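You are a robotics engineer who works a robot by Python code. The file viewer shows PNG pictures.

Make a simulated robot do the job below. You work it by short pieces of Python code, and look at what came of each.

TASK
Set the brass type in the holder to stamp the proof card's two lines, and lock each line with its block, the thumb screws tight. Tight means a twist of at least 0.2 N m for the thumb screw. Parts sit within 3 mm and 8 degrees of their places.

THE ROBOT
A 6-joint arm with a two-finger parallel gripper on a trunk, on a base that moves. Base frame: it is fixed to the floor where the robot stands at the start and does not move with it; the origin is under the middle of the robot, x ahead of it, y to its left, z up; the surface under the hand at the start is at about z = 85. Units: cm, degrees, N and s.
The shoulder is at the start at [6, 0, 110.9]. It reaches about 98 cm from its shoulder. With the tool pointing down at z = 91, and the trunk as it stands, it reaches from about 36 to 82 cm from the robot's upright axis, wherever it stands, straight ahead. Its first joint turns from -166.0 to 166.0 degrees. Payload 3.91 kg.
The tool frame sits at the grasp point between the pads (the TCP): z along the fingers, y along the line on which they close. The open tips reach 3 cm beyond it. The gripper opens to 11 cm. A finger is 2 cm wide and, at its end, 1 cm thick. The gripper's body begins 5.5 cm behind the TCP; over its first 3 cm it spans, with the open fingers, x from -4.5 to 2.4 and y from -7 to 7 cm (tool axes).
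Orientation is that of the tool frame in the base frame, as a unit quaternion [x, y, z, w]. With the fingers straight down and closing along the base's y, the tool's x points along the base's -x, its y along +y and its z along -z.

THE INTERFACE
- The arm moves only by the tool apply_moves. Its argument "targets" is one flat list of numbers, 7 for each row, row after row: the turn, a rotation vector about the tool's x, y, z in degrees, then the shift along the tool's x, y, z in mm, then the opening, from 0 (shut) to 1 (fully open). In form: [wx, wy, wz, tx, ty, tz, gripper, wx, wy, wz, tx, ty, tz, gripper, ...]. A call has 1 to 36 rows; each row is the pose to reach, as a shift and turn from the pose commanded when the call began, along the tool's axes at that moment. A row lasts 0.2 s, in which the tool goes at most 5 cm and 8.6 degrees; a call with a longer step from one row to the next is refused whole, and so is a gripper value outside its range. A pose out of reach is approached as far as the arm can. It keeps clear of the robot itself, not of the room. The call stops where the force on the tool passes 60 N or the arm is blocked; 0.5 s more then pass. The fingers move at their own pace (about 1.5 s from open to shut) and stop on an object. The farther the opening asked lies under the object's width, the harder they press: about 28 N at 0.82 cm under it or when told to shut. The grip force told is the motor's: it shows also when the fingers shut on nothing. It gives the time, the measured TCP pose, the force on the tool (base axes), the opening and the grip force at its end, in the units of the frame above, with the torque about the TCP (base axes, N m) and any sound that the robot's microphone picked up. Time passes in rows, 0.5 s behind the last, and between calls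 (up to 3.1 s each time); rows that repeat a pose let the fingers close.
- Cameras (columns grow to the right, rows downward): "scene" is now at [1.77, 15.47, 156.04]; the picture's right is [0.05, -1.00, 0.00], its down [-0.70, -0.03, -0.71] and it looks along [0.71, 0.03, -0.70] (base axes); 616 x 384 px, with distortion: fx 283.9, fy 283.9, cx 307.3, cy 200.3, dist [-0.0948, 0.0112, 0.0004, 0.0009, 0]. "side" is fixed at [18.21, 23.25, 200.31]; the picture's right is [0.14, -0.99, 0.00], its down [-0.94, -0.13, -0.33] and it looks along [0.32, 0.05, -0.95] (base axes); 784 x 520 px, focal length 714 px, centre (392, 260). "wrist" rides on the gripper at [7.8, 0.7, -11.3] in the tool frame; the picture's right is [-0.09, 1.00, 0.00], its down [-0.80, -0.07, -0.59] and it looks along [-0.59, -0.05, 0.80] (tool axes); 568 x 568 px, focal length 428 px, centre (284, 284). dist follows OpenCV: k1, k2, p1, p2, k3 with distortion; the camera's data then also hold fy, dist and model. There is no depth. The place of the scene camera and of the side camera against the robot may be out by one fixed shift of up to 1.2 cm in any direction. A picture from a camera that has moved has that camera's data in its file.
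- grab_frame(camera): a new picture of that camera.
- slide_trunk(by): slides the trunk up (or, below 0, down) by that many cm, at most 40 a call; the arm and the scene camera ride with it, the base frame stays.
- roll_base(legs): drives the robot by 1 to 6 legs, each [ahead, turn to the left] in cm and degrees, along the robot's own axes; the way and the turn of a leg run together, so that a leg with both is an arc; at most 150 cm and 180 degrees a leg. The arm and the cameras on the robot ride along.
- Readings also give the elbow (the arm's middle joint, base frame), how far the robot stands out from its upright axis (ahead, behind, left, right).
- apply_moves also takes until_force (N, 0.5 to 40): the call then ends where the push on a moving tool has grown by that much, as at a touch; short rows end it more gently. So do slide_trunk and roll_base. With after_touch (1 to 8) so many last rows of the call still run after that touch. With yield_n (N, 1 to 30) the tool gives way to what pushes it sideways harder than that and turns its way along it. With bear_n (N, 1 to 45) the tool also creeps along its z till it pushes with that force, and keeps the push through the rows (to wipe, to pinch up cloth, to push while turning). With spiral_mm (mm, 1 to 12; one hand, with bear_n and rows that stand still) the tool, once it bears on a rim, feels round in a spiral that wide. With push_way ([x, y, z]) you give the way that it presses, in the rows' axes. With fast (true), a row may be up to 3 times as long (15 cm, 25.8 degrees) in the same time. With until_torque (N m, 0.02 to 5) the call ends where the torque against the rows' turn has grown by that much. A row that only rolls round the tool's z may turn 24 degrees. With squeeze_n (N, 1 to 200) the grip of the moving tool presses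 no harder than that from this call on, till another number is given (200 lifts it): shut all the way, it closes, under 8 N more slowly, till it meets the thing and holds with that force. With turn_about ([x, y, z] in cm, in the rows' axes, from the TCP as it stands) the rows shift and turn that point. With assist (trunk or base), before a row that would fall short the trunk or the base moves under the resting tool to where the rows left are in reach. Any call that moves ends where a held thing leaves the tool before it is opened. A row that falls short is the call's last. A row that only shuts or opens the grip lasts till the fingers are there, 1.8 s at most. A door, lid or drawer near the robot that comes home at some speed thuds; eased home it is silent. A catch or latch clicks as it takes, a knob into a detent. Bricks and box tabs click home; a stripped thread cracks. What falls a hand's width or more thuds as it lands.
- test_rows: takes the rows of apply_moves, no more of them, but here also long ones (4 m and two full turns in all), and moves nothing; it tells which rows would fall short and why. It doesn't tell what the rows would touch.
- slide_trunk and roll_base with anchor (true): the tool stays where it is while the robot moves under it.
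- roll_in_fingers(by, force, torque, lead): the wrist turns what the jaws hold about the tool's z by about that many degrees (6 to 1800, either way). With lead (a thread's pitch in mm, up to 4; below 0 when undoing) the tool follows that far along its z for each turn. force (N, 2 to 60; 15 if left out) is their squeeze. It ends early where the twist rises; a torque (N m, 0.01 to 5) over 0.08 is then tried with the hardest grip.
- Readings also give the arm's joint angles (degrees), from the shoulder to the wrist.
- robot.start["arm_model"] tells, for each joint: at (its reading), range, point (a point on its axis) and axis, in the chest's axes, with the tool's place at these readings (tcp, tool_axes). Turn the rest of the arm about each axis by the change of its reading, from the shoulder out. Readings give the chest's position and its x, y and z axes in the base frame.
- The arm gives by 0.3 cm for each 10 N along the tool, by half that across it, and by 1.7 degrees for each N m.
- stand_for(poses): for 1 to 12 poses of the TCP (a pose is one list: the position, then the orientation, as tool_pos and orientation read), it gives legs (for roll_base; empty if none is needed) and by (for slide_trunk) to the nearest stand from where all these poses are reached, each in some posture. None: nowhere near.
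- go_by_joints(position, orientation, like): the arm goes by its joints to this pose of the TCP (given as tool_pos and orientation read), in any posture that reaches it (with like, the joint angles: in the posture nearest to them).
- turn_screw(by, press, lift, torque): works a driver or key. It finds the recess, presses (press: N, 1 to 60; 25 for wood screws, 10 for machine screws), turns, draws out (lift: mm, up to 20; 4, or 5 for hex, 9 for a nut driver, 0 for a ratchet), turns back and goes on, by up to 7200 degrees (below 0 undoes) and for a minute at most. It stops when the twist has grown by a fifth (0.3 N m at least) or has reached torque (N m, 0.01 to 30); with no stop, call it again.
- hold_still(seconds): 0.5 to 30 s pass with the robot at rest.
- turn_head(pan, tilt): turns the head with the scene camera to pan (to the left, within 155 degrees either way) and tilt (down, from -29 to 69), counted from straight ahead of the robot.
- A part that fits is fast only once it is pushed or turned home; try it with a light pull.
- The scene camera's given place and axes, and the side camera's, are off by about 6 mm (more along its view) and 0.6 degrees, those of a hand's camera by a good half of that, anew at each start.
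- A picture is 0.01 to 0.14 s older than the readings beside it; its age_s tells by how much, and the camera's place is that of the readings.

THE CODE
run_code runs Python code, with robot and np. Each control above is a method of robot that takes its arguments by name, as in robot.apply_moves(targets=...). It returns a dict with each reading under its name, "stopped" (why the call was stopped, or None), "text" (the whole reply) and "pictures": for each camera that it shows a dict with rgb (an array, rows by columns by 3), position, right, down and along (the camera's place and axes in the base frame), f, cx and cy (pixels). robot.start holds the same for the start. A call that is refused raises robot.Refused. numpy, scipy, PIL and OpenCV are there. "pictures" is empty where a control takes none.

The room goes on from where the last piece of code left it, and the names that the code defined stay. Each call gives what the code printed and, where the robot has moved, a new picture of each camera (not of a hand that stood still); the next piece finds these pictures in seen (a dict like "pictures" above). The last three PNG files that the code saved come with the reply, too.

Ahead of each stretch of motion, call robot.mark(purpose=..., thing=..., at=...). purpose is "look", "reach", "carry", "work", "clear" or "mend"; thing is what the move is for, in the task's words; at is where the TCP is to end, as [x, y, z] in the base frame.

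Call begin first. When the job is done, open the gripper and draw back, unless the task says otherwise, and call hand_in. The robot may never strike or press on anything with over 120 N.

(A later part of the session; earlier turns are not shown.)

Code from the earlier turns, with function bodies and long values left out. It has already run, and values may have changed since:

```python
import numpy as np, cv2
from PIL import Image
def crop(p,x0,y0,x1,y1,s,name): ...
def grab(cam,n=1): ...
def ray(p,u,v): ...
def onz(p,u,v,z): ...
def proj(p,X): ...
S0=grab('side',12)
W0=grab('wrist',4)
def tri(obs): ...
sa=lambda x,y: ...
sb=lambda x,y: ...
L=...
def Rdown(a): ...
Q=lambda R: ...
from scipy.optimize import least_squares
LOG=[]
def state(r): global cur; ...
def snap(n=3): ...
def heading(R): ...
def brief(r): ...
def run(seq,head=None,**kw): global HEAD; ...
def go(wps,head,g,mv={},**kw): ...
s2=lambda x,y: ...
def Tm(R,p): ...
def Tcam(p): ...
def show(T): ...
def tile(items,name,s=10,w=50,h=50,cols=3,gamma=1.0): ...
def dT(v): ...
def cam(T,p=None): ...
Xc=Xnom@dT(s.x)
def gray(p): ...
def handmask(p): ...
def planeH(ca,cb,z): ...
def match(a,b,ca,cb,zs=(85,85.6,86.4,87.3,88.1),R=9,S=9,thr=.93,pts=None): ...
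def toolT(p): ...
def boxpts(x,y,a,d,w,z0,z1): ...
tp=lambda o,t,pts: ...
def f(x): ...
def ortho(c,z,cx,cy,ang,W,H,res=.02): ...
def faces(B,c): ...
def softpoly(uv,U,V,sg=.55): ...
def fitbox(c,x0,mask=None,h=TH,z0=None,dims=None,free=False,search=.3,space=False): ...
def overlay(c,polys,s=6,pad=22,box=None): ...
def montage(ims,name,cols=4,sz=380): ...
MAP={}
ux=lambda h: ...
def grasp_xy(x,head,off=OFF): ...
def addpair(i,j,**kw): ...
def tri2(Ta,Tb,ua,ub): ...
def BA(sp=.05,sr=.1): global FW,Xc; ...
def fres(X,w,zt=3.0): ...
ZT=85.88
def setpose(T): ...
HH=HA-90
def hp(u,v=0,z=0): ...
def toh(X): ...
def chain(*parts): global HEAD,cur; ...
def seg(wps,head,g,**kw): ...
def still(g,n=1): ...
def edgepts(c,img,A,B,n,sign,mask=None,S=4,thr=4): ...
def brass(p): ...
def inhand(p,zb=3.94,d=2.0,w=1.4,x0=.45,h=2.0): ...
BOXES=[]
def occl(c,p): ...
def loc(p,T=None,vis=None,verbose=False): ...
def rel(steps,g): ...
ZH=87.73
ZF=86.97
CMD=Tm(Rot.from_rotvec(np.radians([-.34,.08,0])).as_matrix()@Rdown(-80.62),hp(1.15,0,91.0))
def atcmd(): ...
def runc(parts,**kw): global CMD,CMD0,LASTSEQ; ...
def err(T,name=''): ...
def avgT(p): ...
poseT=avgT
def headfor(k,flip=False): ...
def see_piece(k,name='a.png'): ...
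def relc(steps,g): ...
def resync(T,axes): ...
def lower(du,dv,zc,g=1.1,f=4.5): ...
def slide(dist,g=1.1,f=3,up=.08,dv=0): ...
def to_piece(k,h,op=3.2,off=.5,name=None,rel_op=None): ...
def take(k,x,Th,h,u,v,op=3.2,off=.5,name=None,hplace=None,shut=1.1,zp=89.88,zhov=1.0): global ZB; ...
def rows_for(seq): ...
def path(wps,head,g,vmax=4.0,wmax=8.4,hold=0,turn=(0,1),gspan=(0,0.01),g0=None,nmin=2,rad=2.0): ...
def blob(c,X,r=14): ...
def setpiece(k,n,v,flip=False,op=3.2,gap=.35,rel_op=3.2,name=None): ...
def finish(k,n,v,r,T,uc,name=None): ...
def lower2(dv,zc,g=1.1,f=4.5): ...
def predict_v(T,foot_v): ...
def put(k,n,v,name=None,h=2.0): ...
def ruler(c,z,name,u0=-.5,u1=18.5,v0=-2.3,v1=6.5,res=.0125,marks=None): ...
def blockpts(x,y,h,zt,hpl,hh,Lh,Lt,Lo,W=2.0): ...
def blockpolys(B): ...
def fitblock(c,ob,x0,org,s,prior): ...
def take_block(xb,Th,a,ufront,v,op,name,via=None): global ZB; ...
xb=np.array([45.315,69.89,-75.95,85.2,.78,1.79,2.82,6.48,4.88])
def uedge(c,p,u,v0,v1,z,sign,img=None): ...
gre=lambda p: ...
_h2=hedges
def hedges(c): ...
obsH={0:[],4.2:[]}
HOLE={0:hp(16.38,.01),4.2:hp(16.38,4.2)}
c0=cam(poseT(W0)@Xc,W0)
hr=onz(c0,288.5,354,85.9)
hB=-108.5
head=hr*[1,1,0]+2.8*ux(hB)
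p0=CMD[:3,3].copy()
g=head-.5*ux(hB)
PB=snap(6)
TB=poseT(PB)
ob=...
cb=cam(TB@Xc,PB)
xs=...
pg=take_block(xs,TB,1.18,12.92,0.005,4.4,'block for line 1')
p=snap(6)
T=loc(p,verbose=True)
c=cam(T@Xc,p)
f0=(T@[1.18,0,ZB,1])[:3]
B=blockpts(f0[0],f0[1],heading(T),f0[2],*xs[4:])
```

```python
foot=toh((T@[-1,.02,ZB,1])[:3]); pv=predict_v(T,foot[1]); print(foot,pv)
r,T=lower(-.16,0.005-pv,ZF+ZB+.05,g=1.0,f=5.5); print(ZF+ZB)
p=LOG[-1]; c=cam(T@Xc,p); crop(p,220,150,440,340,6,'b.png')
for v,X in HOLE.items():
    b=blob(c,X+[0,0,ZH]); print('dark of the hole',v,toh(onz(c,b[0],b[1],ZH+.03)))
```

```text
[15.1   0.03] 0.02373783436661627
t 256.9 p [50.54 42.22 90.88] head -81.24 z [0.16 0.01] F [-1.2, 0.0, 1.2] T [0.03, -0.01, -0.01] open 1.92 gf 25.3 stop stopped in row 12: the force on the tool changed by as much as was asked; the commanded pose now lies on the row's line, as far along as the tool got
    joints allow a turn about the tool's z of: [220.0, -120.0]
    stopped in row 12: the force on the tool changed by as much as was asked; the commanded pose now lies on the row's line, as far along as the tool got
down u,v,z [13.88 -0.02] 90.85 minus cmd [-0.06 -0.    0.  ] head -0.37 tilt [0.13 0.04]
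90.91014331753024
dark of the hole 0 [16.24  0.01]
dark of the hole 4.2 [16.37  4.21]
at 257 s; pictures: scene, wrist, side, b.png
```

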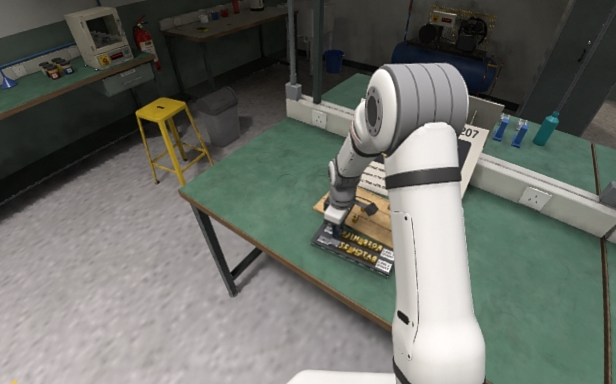

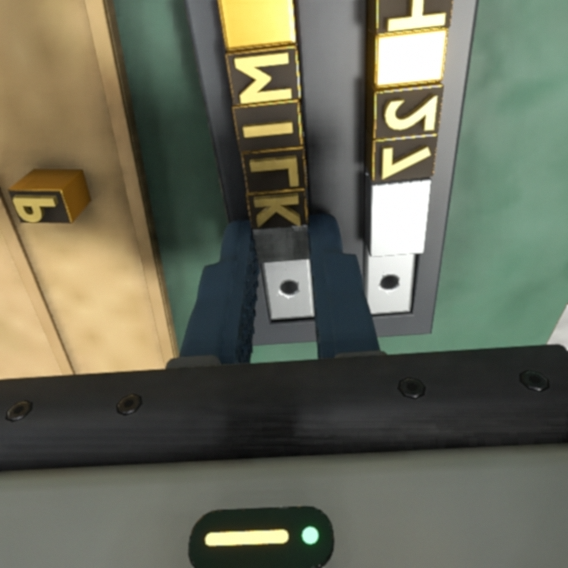

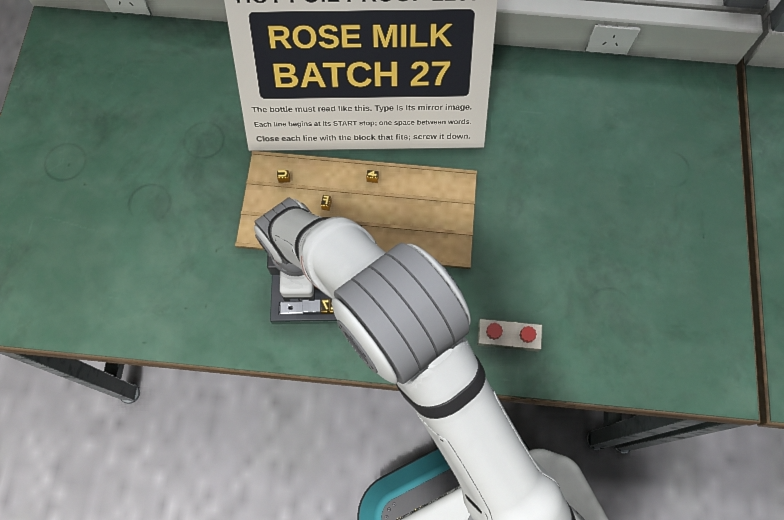

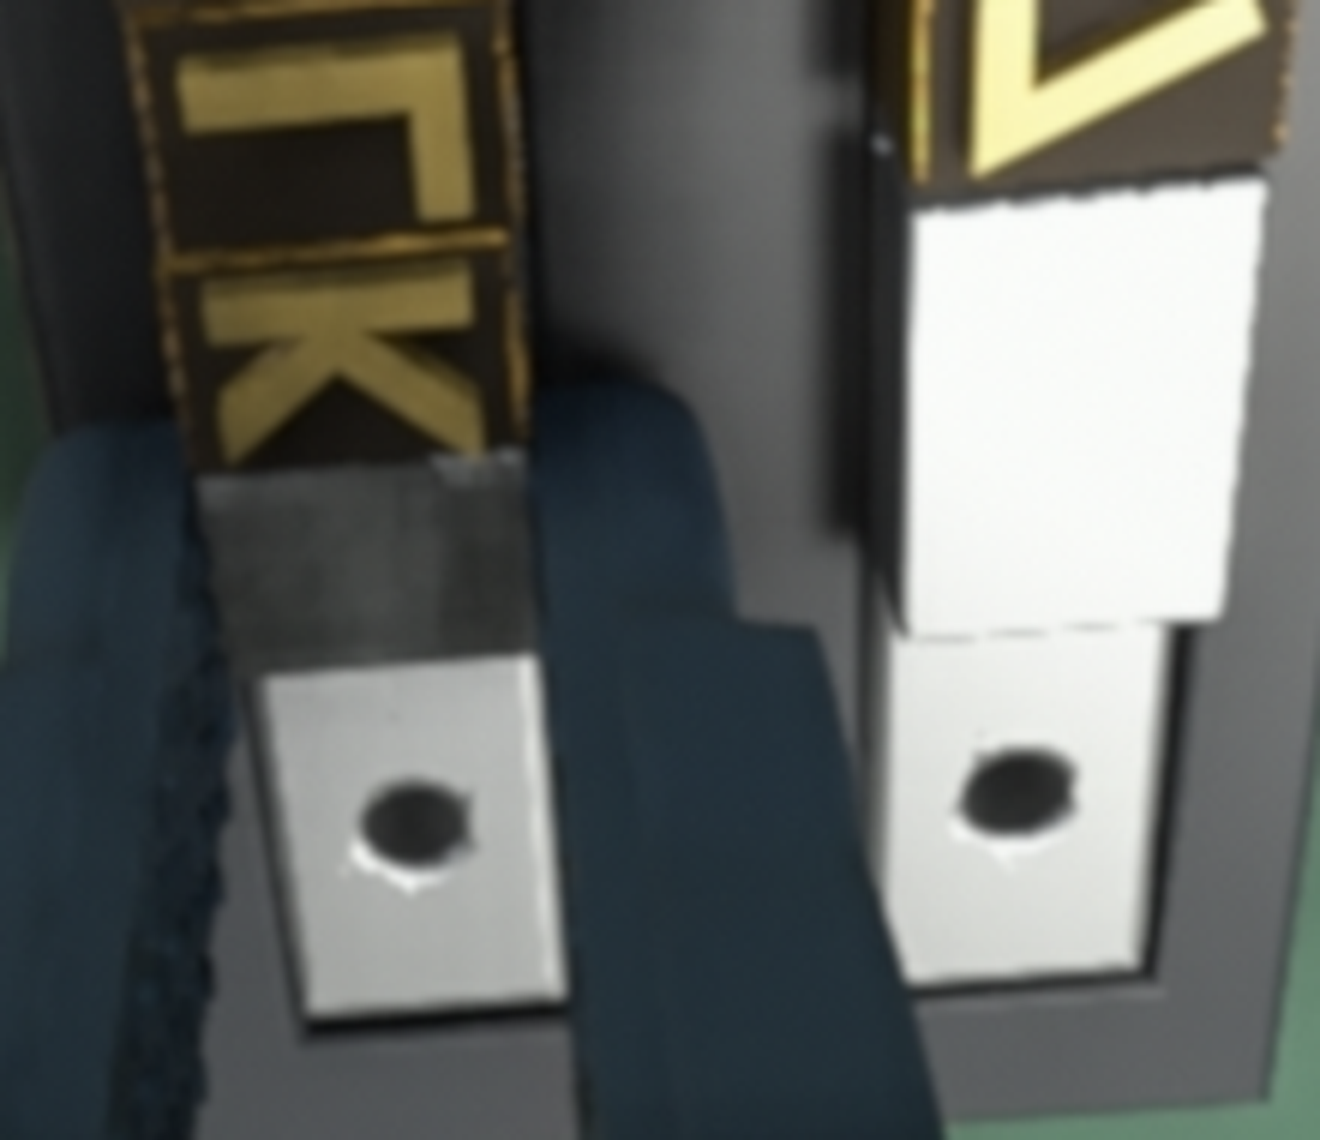

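```python
PBK,TBK=p,T.copy()
for nm,a,z in[('tail1',(437,1010),ZF+.8),('tail2',(1025,978),ZF+.8),('hole1',(413,829),ZF+.8),('hole2',(1016,795),ZF+.8),('end1',(437,1036),ZH),('end2',(1030,990),ZH),('back1',(400,665),ZF+1.8),('back2',(1062,628),ZF+1.8),('front2',(1090,195),ZF+1.8),('L|K',(335,252),ZF+2)]:
    print(nm,toh(onz(c,220+a[0]/6-.5,150+a[1]/6-.5,z)),end='; ')
# correct the side camera by the measured pieces
ks=['2','4','7','A','B','C','E','F','H','I','K','L','M','O','P','S','T']
X3=[np.r_[MAP[k][:2],ZT+2.1] for k in ks]+[blockpts(*xb)['hole'],blockpts(*xs)['hole'],hp(16.38,0,ZF),hp(16.38,4.2,ZF),hp(-2.2,0,ZH),hp(-2.2,4.2,ZH)]
U2=[sa(*L[k]) for k in ks]+[(88+252/12.5-.5,274+266/12.5-.5),(646+(1065-750)/12.5-.5,133+222/12.5-.5),sa(333,722),sa(329,845),sa(897,706),sa(899,831)]
def scam(x):
    T=Tcam(S0)@dT(x); d=cam(T); d.update(f=S0['f'],cx=S0['cx'],cy=S0['cy']); return d
s=least_squares(lambda x:np.r_[(proj(scam(x),np.array(X3))-np.array(U2)).ravel()/.5,x[:3]/1.,x[3:]/.6],np.zeros(6)); SC=scam(s.x); print('\n',s.x,np.abs(s.fun).max()*.5)
crop(W0,455,5,568,100,10,'a.png')
sL=(465+354/12-.5,305+308/12-.5); sR=(465+760/12-.5,305+348/12-.5)
print(tri([(SC,*sL),(c0,509,55.5)]))
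print('rack corner',tri([(SC,465+912/12-.5-0,305+528/12-.5),(c0,477,33)]), tri([(SC,465+925/12-.5,305+238/12-.5),(c0,476,82)]))
print('R screw',tri([(SC,*sR),(c0,509,55.5)]))
```

```text
tail1 [17.97 -0.  ]; tail2 [18.07  4.33]; hole1 [16.27 -0.02]; hole2 [16.38  4.19]; end1 [18.26 -0.03]; end2 [18.23  4.38]; back1 [14.23  0.09]; back2 [14.36  4.19]; front2 [11.51  4.19]; L|K [11.35  0.01]; 
 [ 0.2   0.18  0.49 -0.04 -0.12  0.01] 1.445376727524831
(array([48.97,  9.9 , 78.83]), [array([-0. ,  0.7]), array([0. , 1.3])])
rack corner (array([45.2 ,  3.09, 86.71]), [array([-0. , -0.3]), array([-0. , -0.7])]) (array([49.03,  3.36, 87.54]), [array([ 0. , -0.7]), array([ 0. , -1.3])])
R screw (array([46.96,  5.56, 88.35]), [array([ 0. , -0.4]), array([ 0. , -0.9])])
at 257 s; pictures: a.png
```

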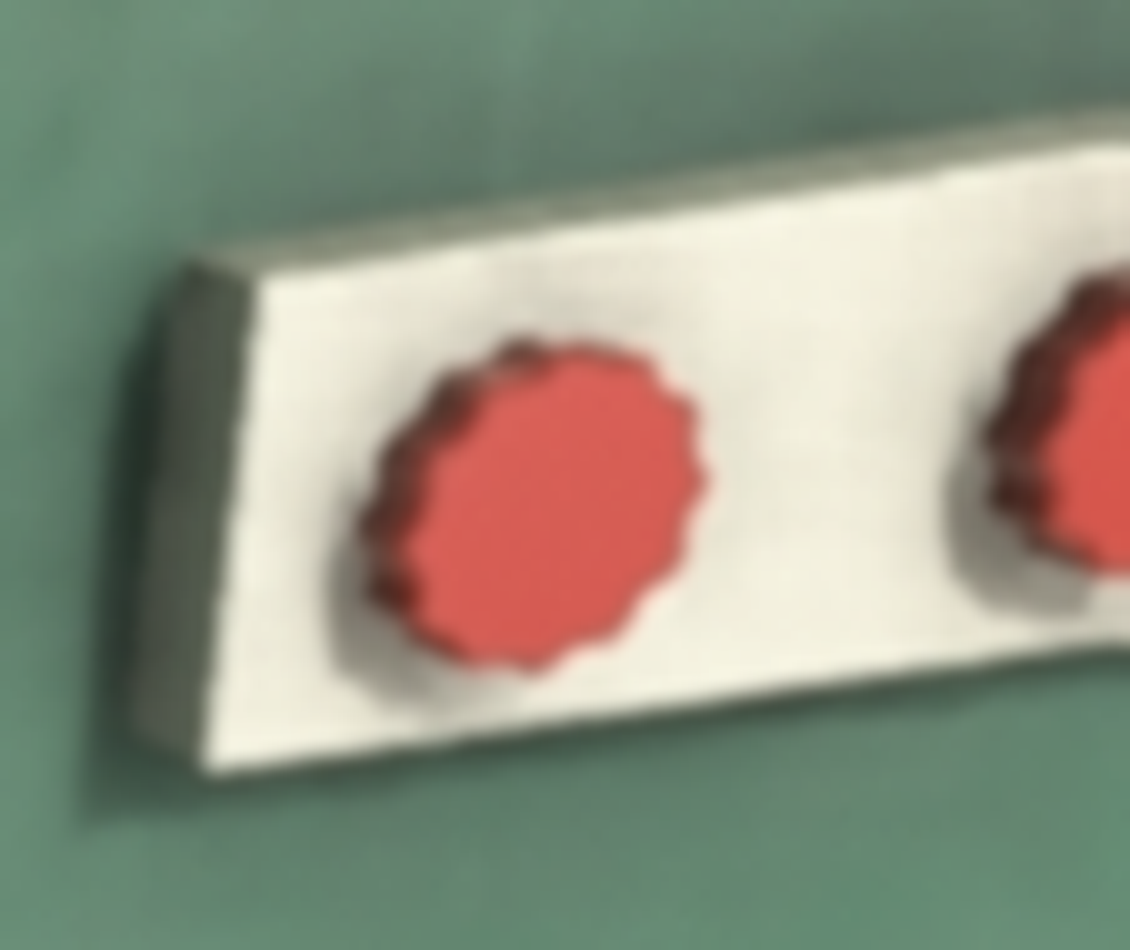

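```python
BOXES.append((12.85,14.35,0,88.85))
kR,e=tri([(SC,*sR),(c0,510.1,55.0)]); kL=onz(SC,*sL,kR[2]); print(kR,kL,e)
robot.mark(purpose='work',thing='block for line 1',at=hp(13.98,0,90.87).tolist())
runc([relc([(.1,.01,.05)]*2,1.0)])
p=snap(); T=loc(p); err(T); c=cam(T@Xc,p)
for v,X in HOLE.items():
    b=blob(c,X+[0,0,ZH]); print('dark of the hole',v,toh(onz(c,b[0],b[1],ZH+.03)))
p0=CMD[:3,3].copy(); g=kL*[1,1,0]; hS=-88
parts=[still(3.0,1),seg([p0*[1,1,0]+[0,0,95.3],g+[0,0,95.3],g+[0,0,93.4]],hS,4.2,vmax=4.2,turn=(.1,.9),hold=1,rad=1.8,g0=3.0,gspan=(.3,1))]
atcmd(); t=robot.test_rows(targets=rows_for(chain(*parts)[0])); print(t['text'])
assert 'every row' in t['text']
robot.mark(purpose='reach',thing='thumb screw for line 1',at=(g+[0,0,90.9]).tolist())
runc(parts); PK=snap(8); TK=poseT(PK); err(TK)
crop(PK,190,30,390,300,5,'b.png')
```

```text
[46.91  5.58 88.5 ] [46.63 10.96 88.5 ] [array([ 0. , -0.4]), array([ 0. , -0.7])]
t 257.5 p [50.6  42.24 90.84] head -81.24 z [ 0. -0.] F [-0.8, -1.5, 0.2] T [-0.04, 0.04, 0.01] open 1.92 gf 24.8 stop None
    joints allow a turn about the tool's z of: [220.0, -120.0]
 u,v,z [14.02 -0.02] 90.83 minus cmd [-0.02 -0.02 -0.07] head -0.40 tilt [ 0.01 -0.01]
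dark of the hole 0 [16.35  0.01]
dark of the hole 4.2 [16.36  4.21]
every row is in reach
t 261.4 p [46.61 11.02 93.46] head -88.06 z [0.16 0.  ] F [-1.0, -0.5, 0.6] T [0.01, -0.01, 0.01] open 4.24 gf 0.2 stop None
    joints allow a turn about the tool's z of: [250.0, -90.0]
 u,v,z [-16.32   8.81] 93.39 minus cmd [ 0.05  0.11 -0.01] head -0.04 tilt [0.13 0.1 ]
at 261 s; pictures: scene, wrist, side, b.png
```

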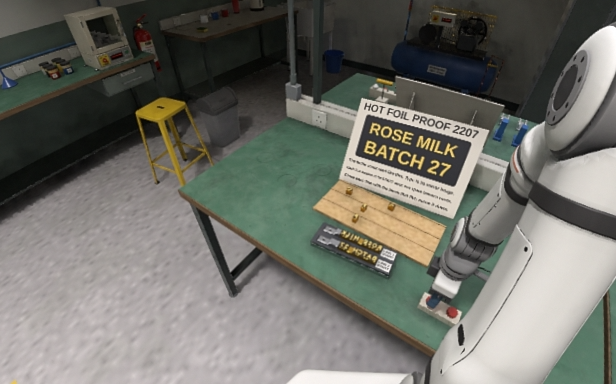

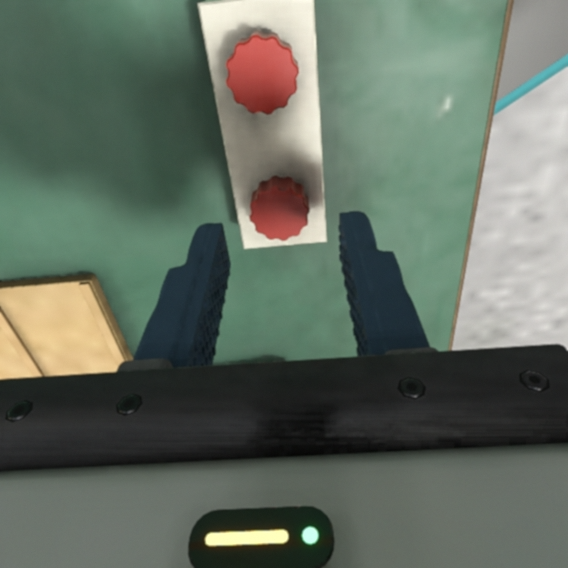

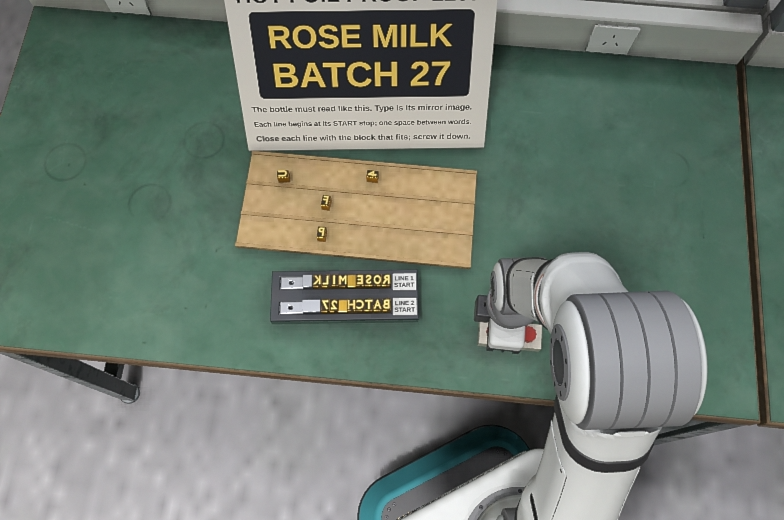

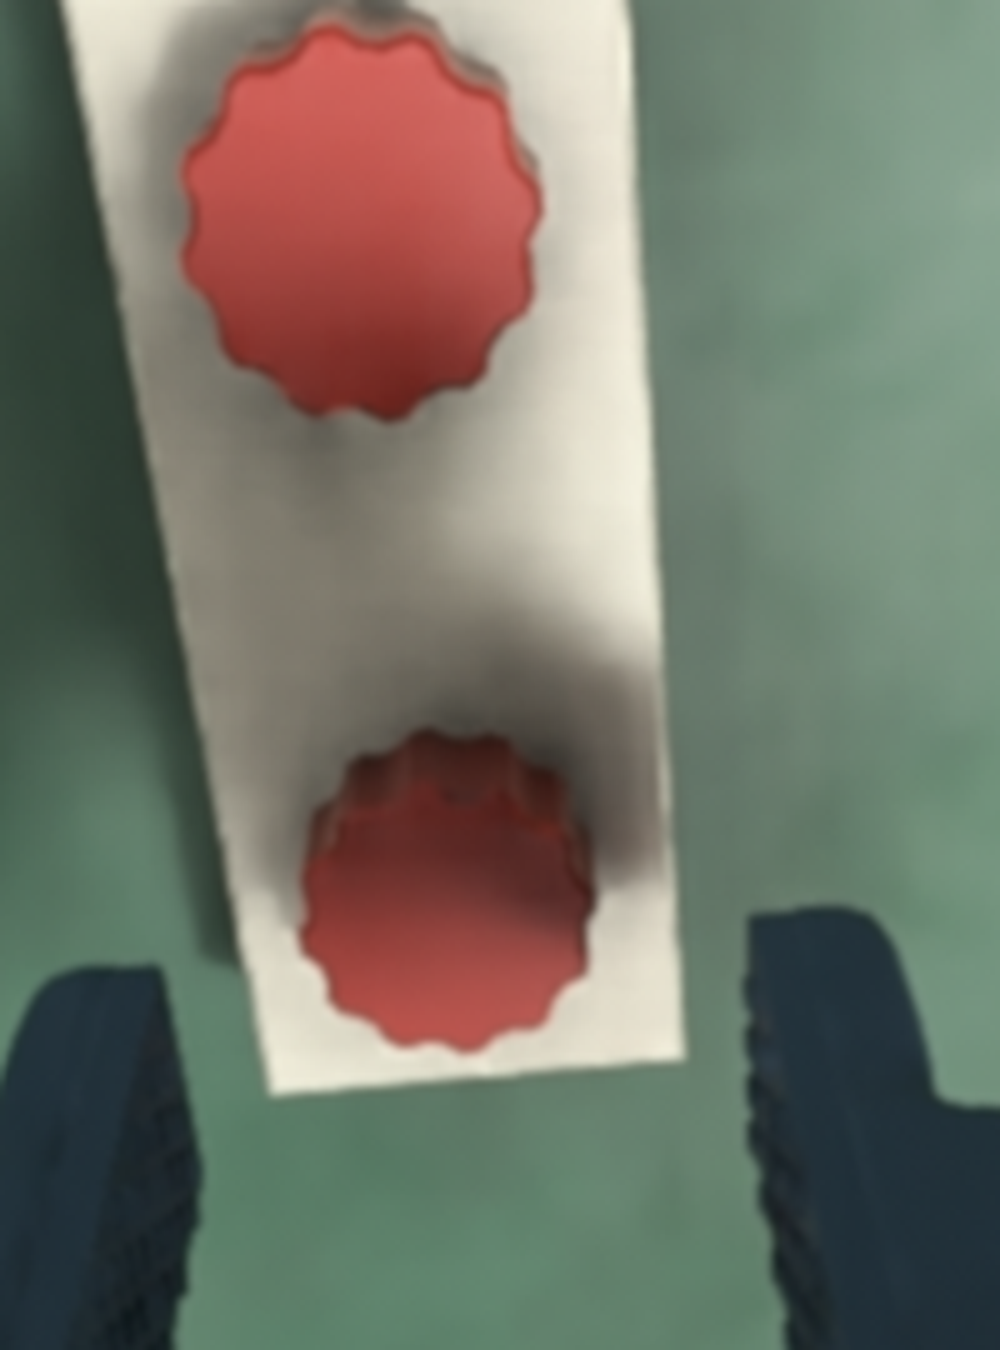

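```python
def red(p):
    a=p['f32']; return np.clip(((a[...,0]-a[...,1])/(a[...,0]+a[...,1]+6)-.08)/.2,0,1)
def lobes(x,y,z,R,am,th,n=144):
    t=np.linspace(0,2*np.pi,n,endpoint=False); r=R-am+am*np.cos(12*(t-np.radians(th))); return np.stack([x+r*np.cos(t),y+r*np.sin(t),np.full(n,z)],1)
def knobres(c,img,x,y,z,R,am,th,t,box,mask=None,ss=4):
    x0,y0,x1,y1=box; M=np.zeros(((y1-y0)*ss,(x1-x0)*ss),np.uint8)
    for zz in np.linspace(z,z-t,7):
        uv=(proj(c,lobes(x,y,zz,R,am,th))+.5-[x0,y0])*ss-.5; cv2.fillPoly(M,[np.round(uv*64).astype(np.int32)],255,cv2.LINE_8,6)
    m=cv2.GaussianBlur(cv2.resize(M.astype(np.float32)/255,(x1-x0,y1-y0),interpolation=cv2.INTER_AREA),(0,0),.8)
    d=m-img[y0:y1,x0:x1]
    if mask is not None: d=d*(1-mask[y0:y1,x0:x1])
    return d.ravel()
def kbox(c,X,r=1.9):
    uv=proj(c,np.array([[X[0]+a,X[1]+b,X[2]+z] for a in(-r,r) for b in(-r,r) for z in(.2,-1.2)])); return tuple(np.clip(np.r_[uv.min(0),uv.max(0)].astype(int),0,567))
def fdlsq(f,x0,steps,it=25):
    x=np.array(x0,float); steps=np.array(steps,float)
    for _ in range(it):
        r=f(x); J=np.stack([(f(x+d)-f(x-d))/2 for d in np.diag(steps)],1); dx=-np.linalg.lstsq(J,r,rcond=None)[0]; x+=np.clip(dx,-4,4)*steps*.8
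        if np.abs(dx).max()<.05: break
    return x,np.sqrt(np.mean(f(x)**2))
ck=cam(TK@Xc,PK); rk,r0=red(PK),red(W0)
bR,bL,b0=kbox(ck,kR),kbox(ck,kL),kbox(c0,kR)
thR=min(range(0,30,3),key=lambda t:np.sum(knobres(ck,rk,*onz(ck,262,75,88.5),1.3,.06,t,1,bR)**2)); thL=min(range(0,30,3),key=lambda t:np.sum(knobres(ck,rk,*onz(ck,279.3,212.5,88.5),1.3,.06,t,1,bL)**2))
f=lambda x:np.r_[knobres(ck,rk,x[0],x[1],x[6],x[7],x[8],x[2],x[9],bR),knobres(ck,rk,x[3],x[4],x[6],x[7],x[8],x[5],x[9],bL),knobres(c0,r0,x[0],x[1],x[6],x[7],x[8],x[2],x[9],b0)]
x,e=fdlsq(f,[*onz(ck,262,75,88.5)[:2],thR,*onz(ck,279.3,212.5,88.5)[:2],thL,88.5,1.3,.06,1.],[.02,.02,1,.02,.02,1,.03,.02,.01,.04]); print(x,e); KN=x
print('rack corners',onz(ck,190+270/5-.5,30+1095/5-.5,87),onz(ck,190+686/5-.5,30+1058/5-.5,87),tri([(ck,198.5,2),(c0,455+20.3-.5,5+77.5-.5)]), tri([(ck,190+686/5-.5,30+1058/5-.5),(SC,465+165/12-.5,305+457/12-.5)]))
Image.fromarray(overlay(ck,[lobes(x[0],x[1],x[6],x[7],x[8],x[2]),lobes(x[3],x[4],x[6],x[7],x[8],x[5]),lobes(x[3],x[4],x[6]-x[9],x[7],x[8],x[5])],s=5,box=(210,20,340,260))).save('a.png')
```

```text
[46.91  5.41  6.69 46.65 10.54  6.73 89.06  1.21  0.05  0.93] 0.056027967
rack corners [48.6  13.38 87.  ] [44.55 13.19 87.  ] (array([49.  ,  3.24, 87.64]), [array([-3.4, -0.4]), array([ 0.3, -1.3])]) (array([44.57, 13.11, 87.14]), [array([-0.2,  0.1]), array([0. , 0.1])])
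at 261 s; pictures: a.png
```

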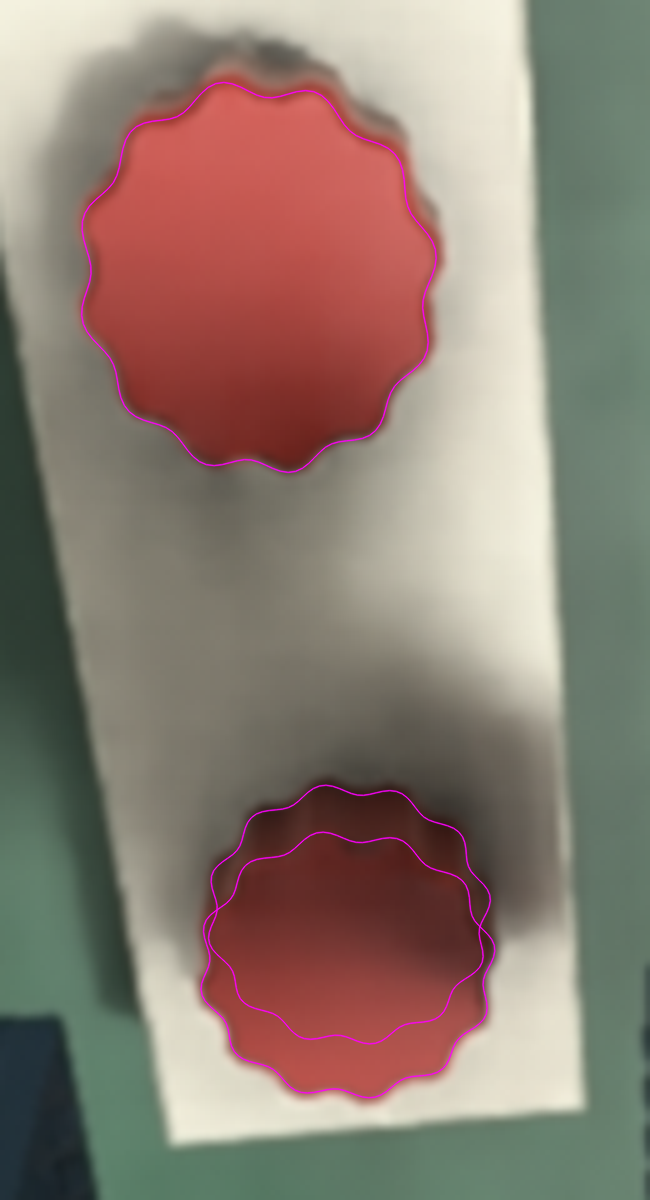

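```python
rs=red(S0)
def cen(img,u,v,r=13):
    w=img[v-r:v+r+1,u-r:u+r+1]; V,U=np.mgrid[-r:r+1,-r:r+1]; return u+(w*U).sum()/w.sum(),v+(w*V).sum()/w.sum(),w.sum()
a,b=cen(rs,494,330),cen(rs,528,334); A,B=onz(SC,*a[:2],88.1),onz(SC,*b[:2],88.1); sp=np.linalg.norm(A-B); print(A,B,sp)
def f(x): return np.r_[knobres(ck,rk,x[0],x[1],x[6],x[7],x[8],x[2],x[9],bR),knobres(ck,rk,x[3],x[4],x[6],x[7],x[8],x[5],x[9],bL),(np.hypot(x[0]-x[3],x[1]-x[4])-sp)*60]
x,e=fdlsq(f,[46.92,5.53,6.7,46.65,10.88,6.7,88.4,1.26,.05,.97],[.02,.02,1,.02,.02,1,.03,.02,.01,.04]); print(x,e); KN=x
for z in(86.9,87.1,87.3):
    q=[onz(ck,190+270/5-.5,30+1095/5-.5,z),onz(ck,190+686/5-.5,30+1058/5-.5,z),onz(ck,198.2,2.2,z)]; print(z,q,np.linalg.norm(q[0]-q[1]),np.linalg.norm(q[0]-q[2]),(q[1]+q[2])/2)
print([onz(SC,465+u/12-.5,305+v/12-.5,87.1) for u,v in[(180,167),(925,238),(912,528),(165,457)]])
```

```text
[46.66 10.9  88.1 ] [46.89  5.53 88.1 ] 5.378550897415975
[46.96  5.56  6.51 46.69 10.93  6.65 88.29  1.27  0.05  1.01] 0.050572644426422515
86.9 [array([48.62, 13.44, 86.9 ]), array([44.55, 13.25, 86.9 ]), array([49.03,  3.3 , 86.9 ])] 4.074992365639765 10.148878879489907 [46.79  8.27 86.9 ]
87.1 [array([48.59, 13.32, 87.1 ]), array([44.56, 13.13, 87.1 ]), array([48.99,  3.29, 87.1 ])] 4.029351168215255 10.035208240869329 [46.78  8.21 87.1 ]
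87.3 [array([48.55, 13.19, 87.3 ]), array([44.58, 13.01, 87.3 ]), array([48.96,  3.28, 87.3 ])] 3.983709970790738 9.921537602248742 [46.77  8.14 87.3 ]
[array([48.59, 13.32, 87.1 ]), array([49.04,  3.28, 87.1 ]), array([45.06,  3.16, 87.1 ]), array([44.6 , 13.11, 87.1 ])]
at 261 s; pictures: none, as the robot has not moved
```

```python
KR,KA,KT,ZK=1.28,.05,1.0,88.3
def knob_in_hand(p,zk,x0=(0,0),th=None):
    """knob's middle in the tool frame, its top being zk along the tool"""
    T=Tm(Rdown(0),[0,0,0]); c=cam(T@Xc,p); img=red(p); a=p['f32']
    m=cv2.dilate(((a[...,2]>a[...,0]+4)&(a.sum(2)<300)).astype(np.uint8),np.ones((5,5))).astype(np.float32); box=kbox(c,[0,0,-zk])
    t0=min(range(0,30,3),key=lambda t:np.sum(knobres(c,img,*x0,-zk,KR,KA,t,KT,box,m)**2))
    x,e=fdlsq(lambda x:knobres(c,img,x[0],x[1],-zk,KR,KA,x[2],KT,box,m),[*x0,t0],[.02,.02,1])
    return np.array([x[0],-x[1],x[2],e]),overlay(c,[lobes(x[0],x[1],-zk,KR,KA,x[2]),lobes(x[0],x[1],-zk-KT,KR,KA,x[2])],s=6,box=(225,175,345,295))
def take_screw(k,Th,h,name,hole,zhov):
    global ZKT
    e=Th[:3,3]-CMD[:3,3]; g=np.r_[k[:2],0]-.5*e*[1,1,0]; zp=ZK+3-.8
    robot.mark(purpose='reach',thing=name,at=(g+[0,0,zp]).tolist())
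    runc([seg([g+[0,0,92],g+[0,0,zp-.6*e[2]]],h,4.2,vmax=1.1,turn=(0,.6),hold=1,rad=.6),still(1.6,1)])
    assert 2.1<cur['opening']<2.8 and cur['grip_force']>10,'no grip'
    p=snap(5); T=poseT(p); err(T,'grasp'); ZKT=T[2,3]-ZK; ih,im=knob_in_hand(p,ZKT); print('knob in hand',ih,'top at',ZKT)
    robot.mark(purpose='carry',thing=name,at=(hole+[0,0,92.5]).tolist())
    g=CMD[:3,3]*[1,1,0]
    runc([seg([g+[0,0,98.2],hole+[0,0,98.2],hole+[0,0,zhov]],HH,1.6,vmax=3.8,turn=(.2,.85),hold=1,rad=2.2)])
    return im
im=take_screw(KN[3:5],TK,-98.3,'thumb screw for line 1',HOLE[0],94.6)
p=snap(8); T=loc(p,verbose=True); err(T,'over hole'); ih,im2=knob_in_hand(p,ZKT); print(ih)
montage([im,im2],'a.png',cols=2,sz=720)
Cs=grab('scene',10); u,v=proj(Cs,T[:3,3]-[0,0,3])[0].astype(int); crop(Cs,u-30,v-25,u+30,v+25,18,'b.png')
```

```text
t 263.3 p [46.72 10.92 90.52] head -98.60 z [0.09 0.07] F [-0.8, -0.6, 0.0] T [0.02, 0.02, 0.0] open 2.46 gf 22.8 stop None
    mean force: [0.01, -0.28, -0.17]
    joints allow a turn about the tool's z of: [240.0, -100.0]
grasp u,v,z [-16.45   8.63] 90.5 minus cmd [-0.02  0.04 -0.01] head -0.25 tilt [0.07 0.08]
knob in hand [-0.05 -0.01 14.66  0.07] top at 2.1962435664450197
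t 266.8 p [50.1  44.72 94.54] head -81.08 z [0.39 0.27] F [0.7, 0.6, 0.4] T [-0.02, 0.02, 0.01] open 2.46 gf 22.7 stop None
    joints allow a turn about the tool's z of: [220.0, -120.0]
loc [ 0.04  0.05 -0.03 -0.06] v-1.09 n2 -0.03 | v5.29 n6 0.04 | u18.2 n4 0.03 | v-2.05 n14 -0.00 | v6.25 n16 -0.02 | u19.5 n4 -0.01
over hole u,v,z [16.44 -0.  ] 94.55 minus cmd [ 0.06 -0.01 -0.05] head -0.27 tilt [0.36 0.3 ]
[-0.09 -0.02 14.72  0.05]
at 267 s; pictures: scene, wrist, side, a.png, b.png
```

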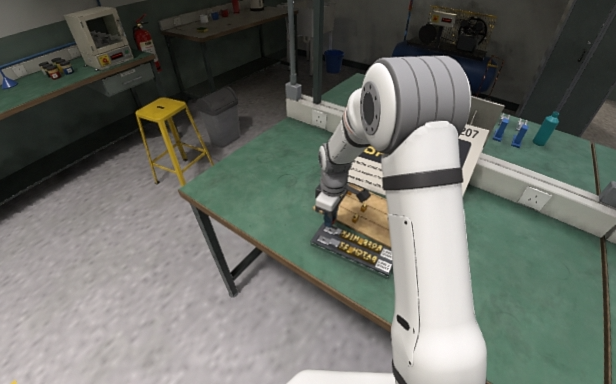

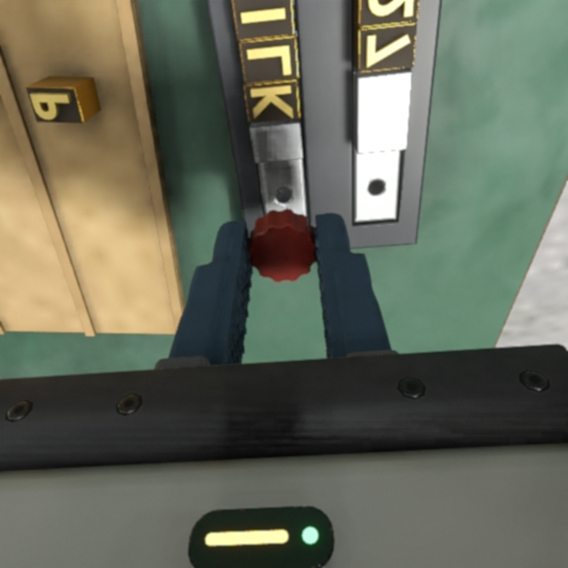

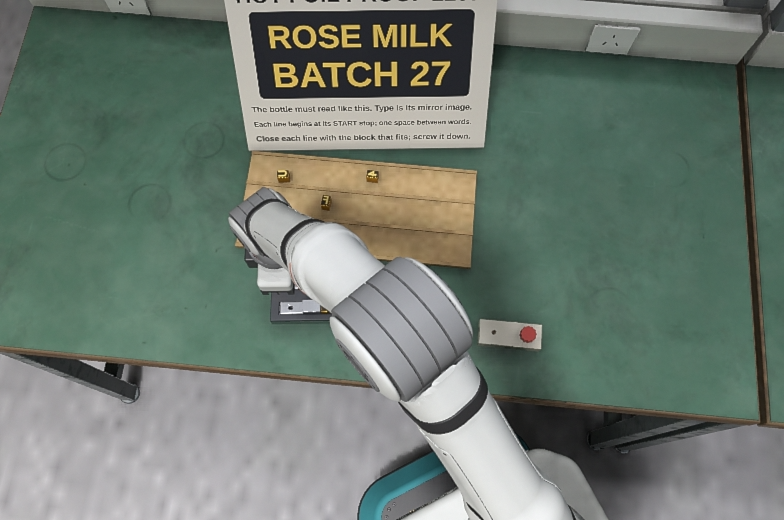

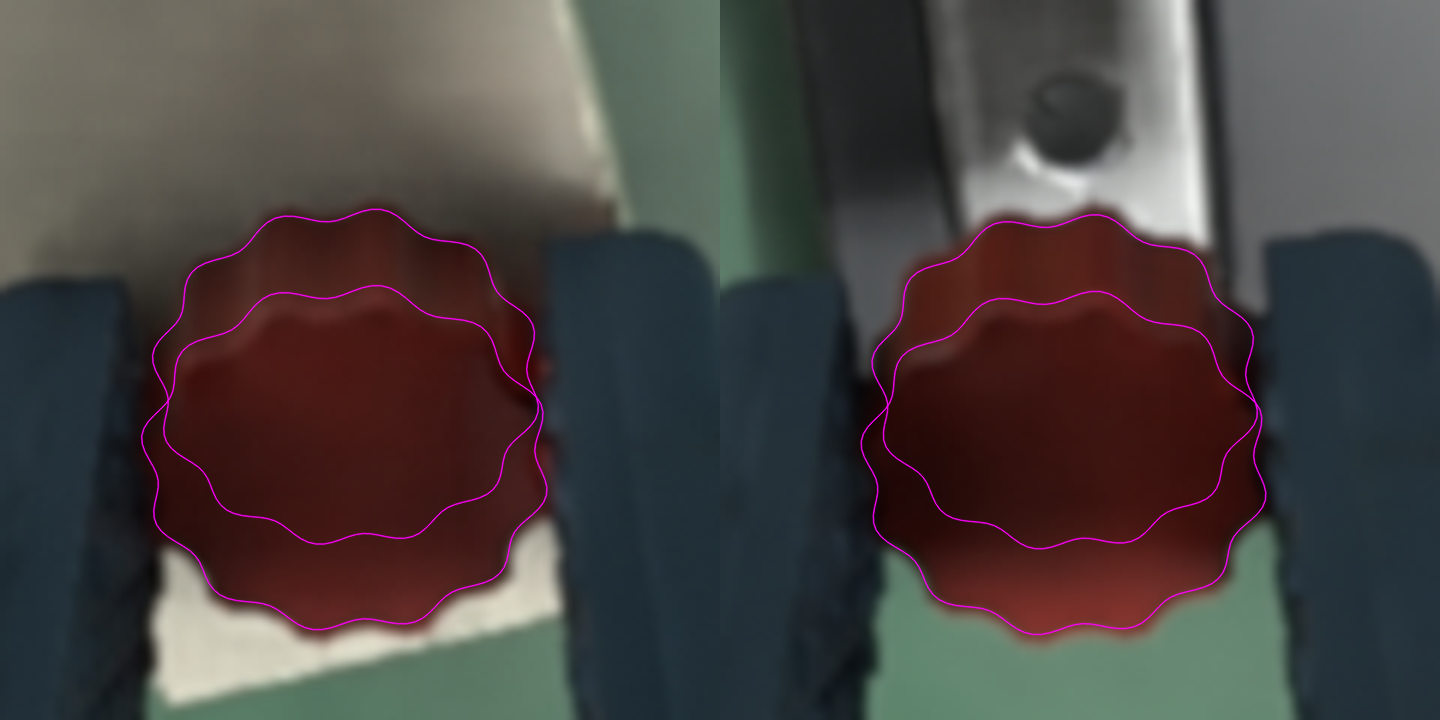

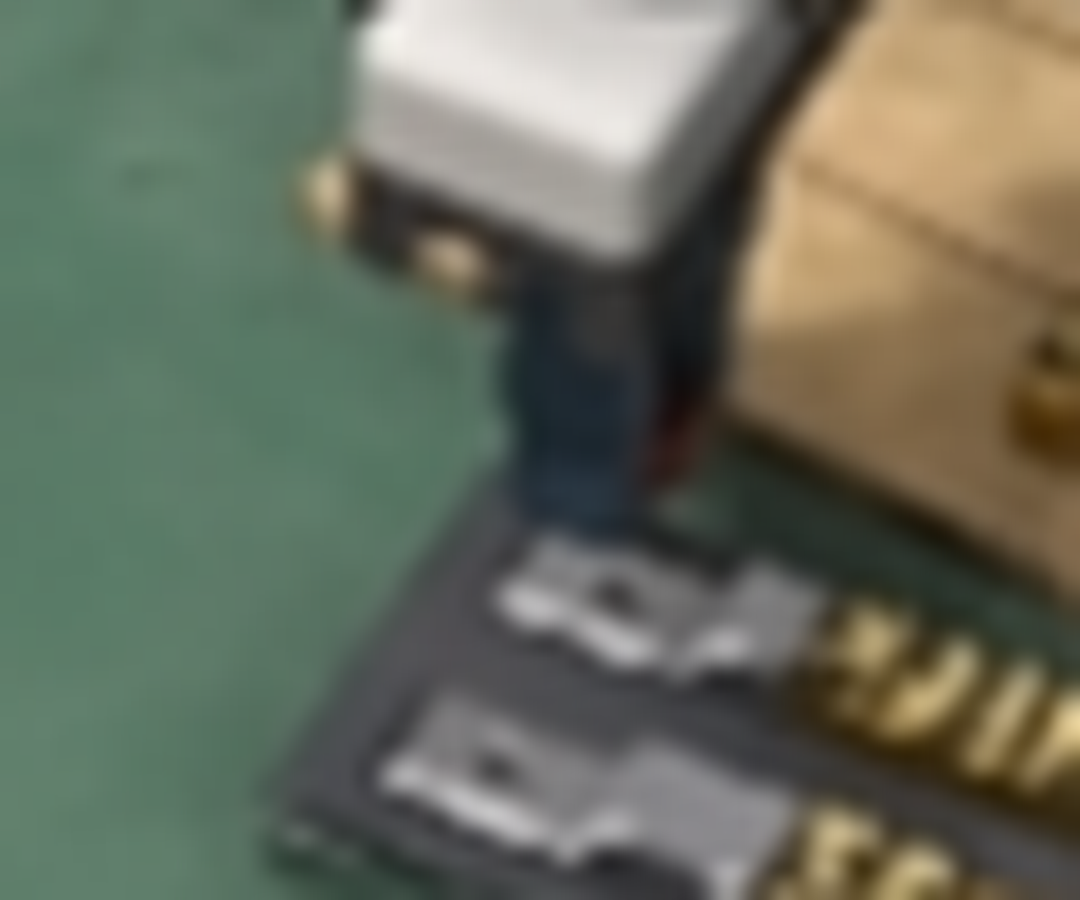

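```python
def knob_free(p,zk,R=1.3):
    T=Tm(Rdown(0),[0,0,0]); c=cam(T@Xc,p); img=red(p); a=p['f32']
    m=cv2.dilate(((a[...,2]>a[...,0]+4)&(a.sum(2)<300)).astype(np.uint8),np.ones((5,5))).astype(np.float32); box=kbox(c,[0,0,-zk])
    return fdlsq(lambda x:knobres(c,img,x[0],x[1],-zk,x[3],KA,x[2],x[4],box,m),[0,0,14.7,R,1.1],[.02,.02,1,.02,.04])
for zk in(2.0,2.1,2.2): print(zk,knob_free(p,zk))
z0=CMD[2,3]; zs=list(np.arange(z0-.3,93.2,-.45))+list(np.arange(93.1,90.9,-.12))
r=runc([relc([(-.12,.04,z-z0) for z in zs],1.6)],until_force=4)
p=snap(5); T=loc(p,verbose=True)
if r['stopped']: resync(T,[(0,0,1)])
err(T,'down'); crop(p,200,130,420,330,5,'a.png')
```

```text
2.0 (array([ 0.  ,  0.02, 14.69,  1.25,  1.12]), np.float32(0.040007662))
2.1 (array([-0.06,  0.02, 14.66,  1.26,  1.13]), np.float32(0.04057288))
2.2 (array([-0.12,  0.03, 14.73,  1.27,  1.13]), np.float32(0.040400323))
t 269.8 p [50.18 44.6  92.4 ] head -81.08 z [0.39 0.27] F [0.5, 0.5, 0.0] T [-0.02, -0.04, -0.05] open 2.46 gf 23.2 stop stopped in row 12: the force on the tool changed by as much as was asked; the commanded pose now lies on the row's line, as far along as the tool got
    joints allow a turn about the tool's z of: [220.0, -120.0]
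    stopped in row 12: the force on the tool changed by as much as was asked; the commanded pose now lies on the row's line, as far along as the tool got
loc [-0.02  0.08 -0.02 -0.09] v5.29 n6 0.04 | u18.2 n2 0.03 | v-2.05 n13 -0.01 | v6.25 n17 -0.03 | u19.5 n3 -0.01
down u,v,z [16.22  0.04] 92.37 minus cmd [-0.04 -0.01  0.  ] head -0.26 tilt [0.33 0.23]
at 270 s; pictures: scene, wrist, side, a.png
```

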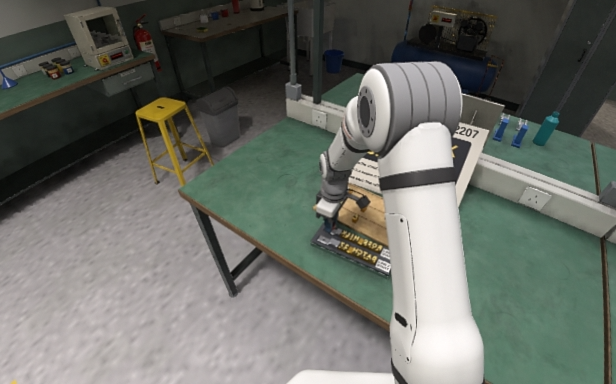

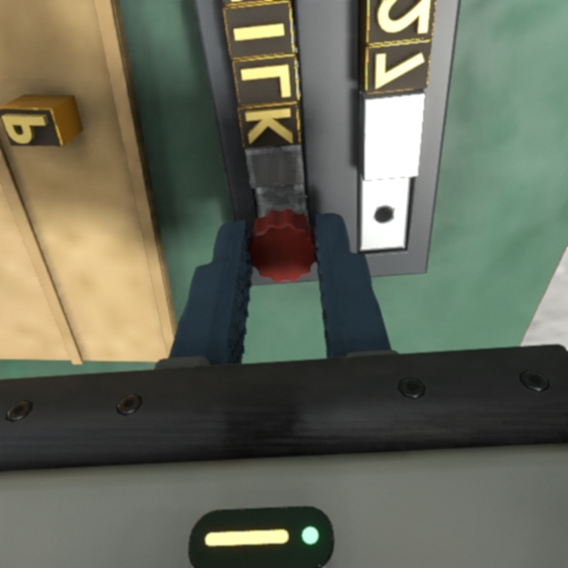

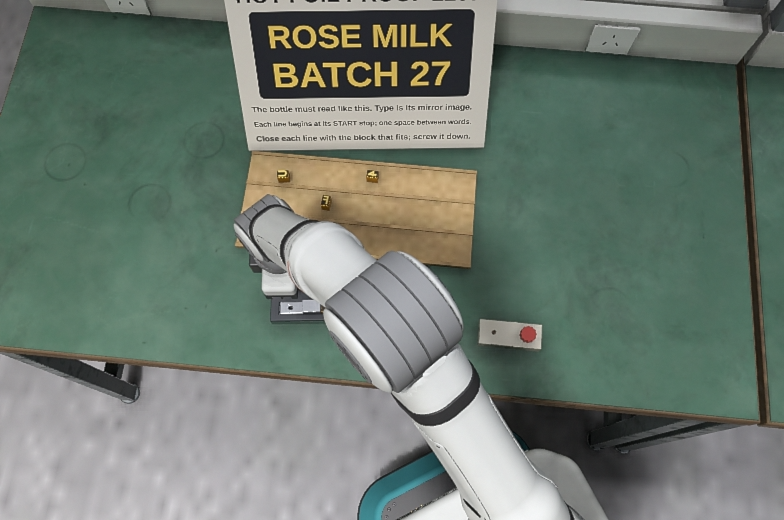

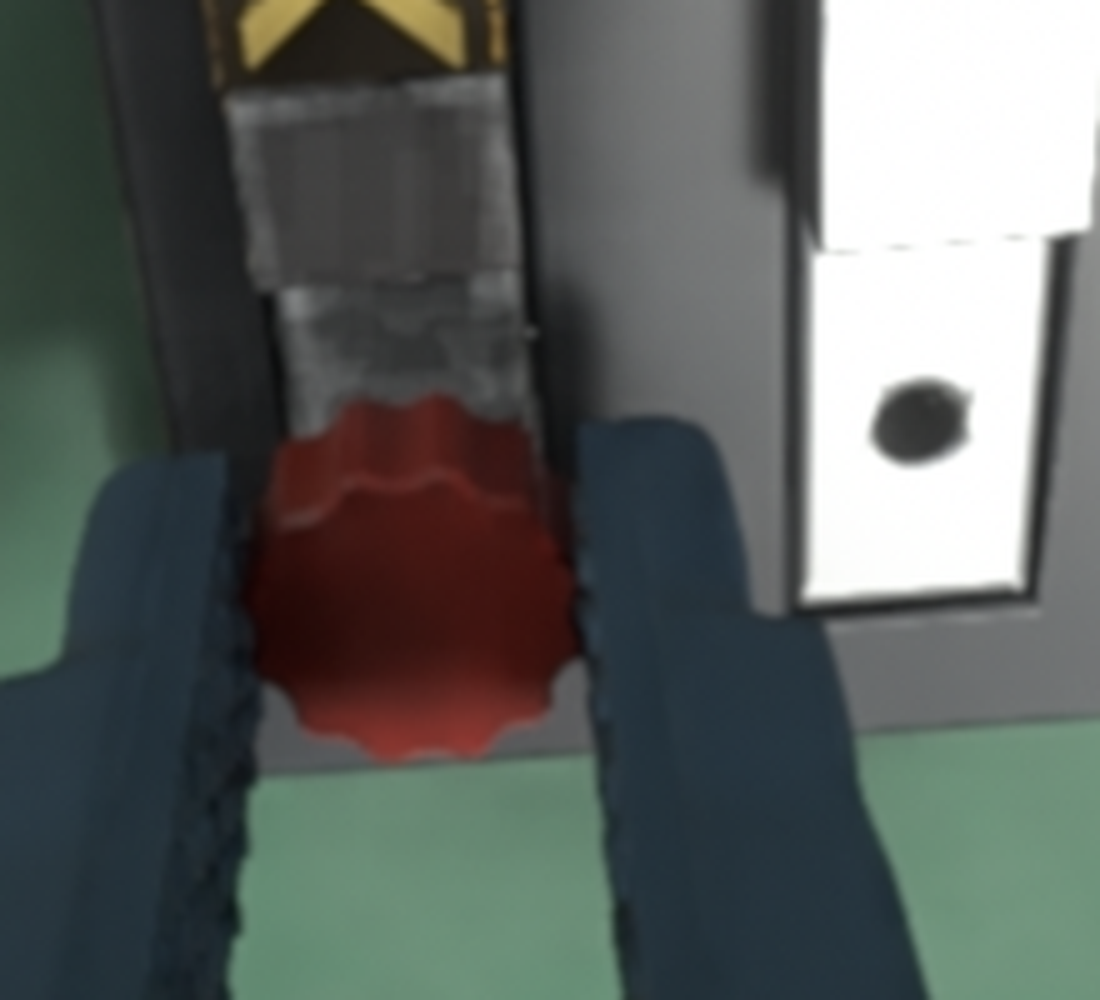

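```python
r=runc([relc([(.11,-.01,.04)]+[(.11,-.01,-z) for z in np.arange(.06,1.3,.12)],1.6)],until_force=4.5)
p=snap(5); T=loc(p,verbose=True)
if r['stopped']: resync(T,[(0,0,1)])
err(T,'down'); crop(p,200,130,420,330,4,'a.png')
```

```text
t 272.5 p [50.1  44.63 91.42] head -81.08 z [0.37 0.44] F [0.3, 4.5, -0.2] T [-0.02, 0.03, -0.02] open 2.46 gf 23.1 stop stopped in row 11: the force on the tool changed by as much as was asked; the commanded pose now lies on the row's line, as far along as the tool got
    joints allow a turn about the tool's z of: [220.0, -120.0]
    stopped in row 11: the force on the tool changed by as much as was asked; the commanded pose now lies on the row's line, as far along as the tool got
loc [ 0.05  0.04 -0.02 -0.01] v5.29 n6 0.04 | u18.2 n2 0.04 | v-2.05 n12 -0.02 | v6.25 n17 -0.03 | u19.5 n8 -0.01
down u,v,z [16.41  0.02] 91.37 minus cmd [ 0.04 -0.02  0.  ] head -0.18 tilt [0.3  0.43]
at 272 s; pictures: scene, wrist, side, a.png
```

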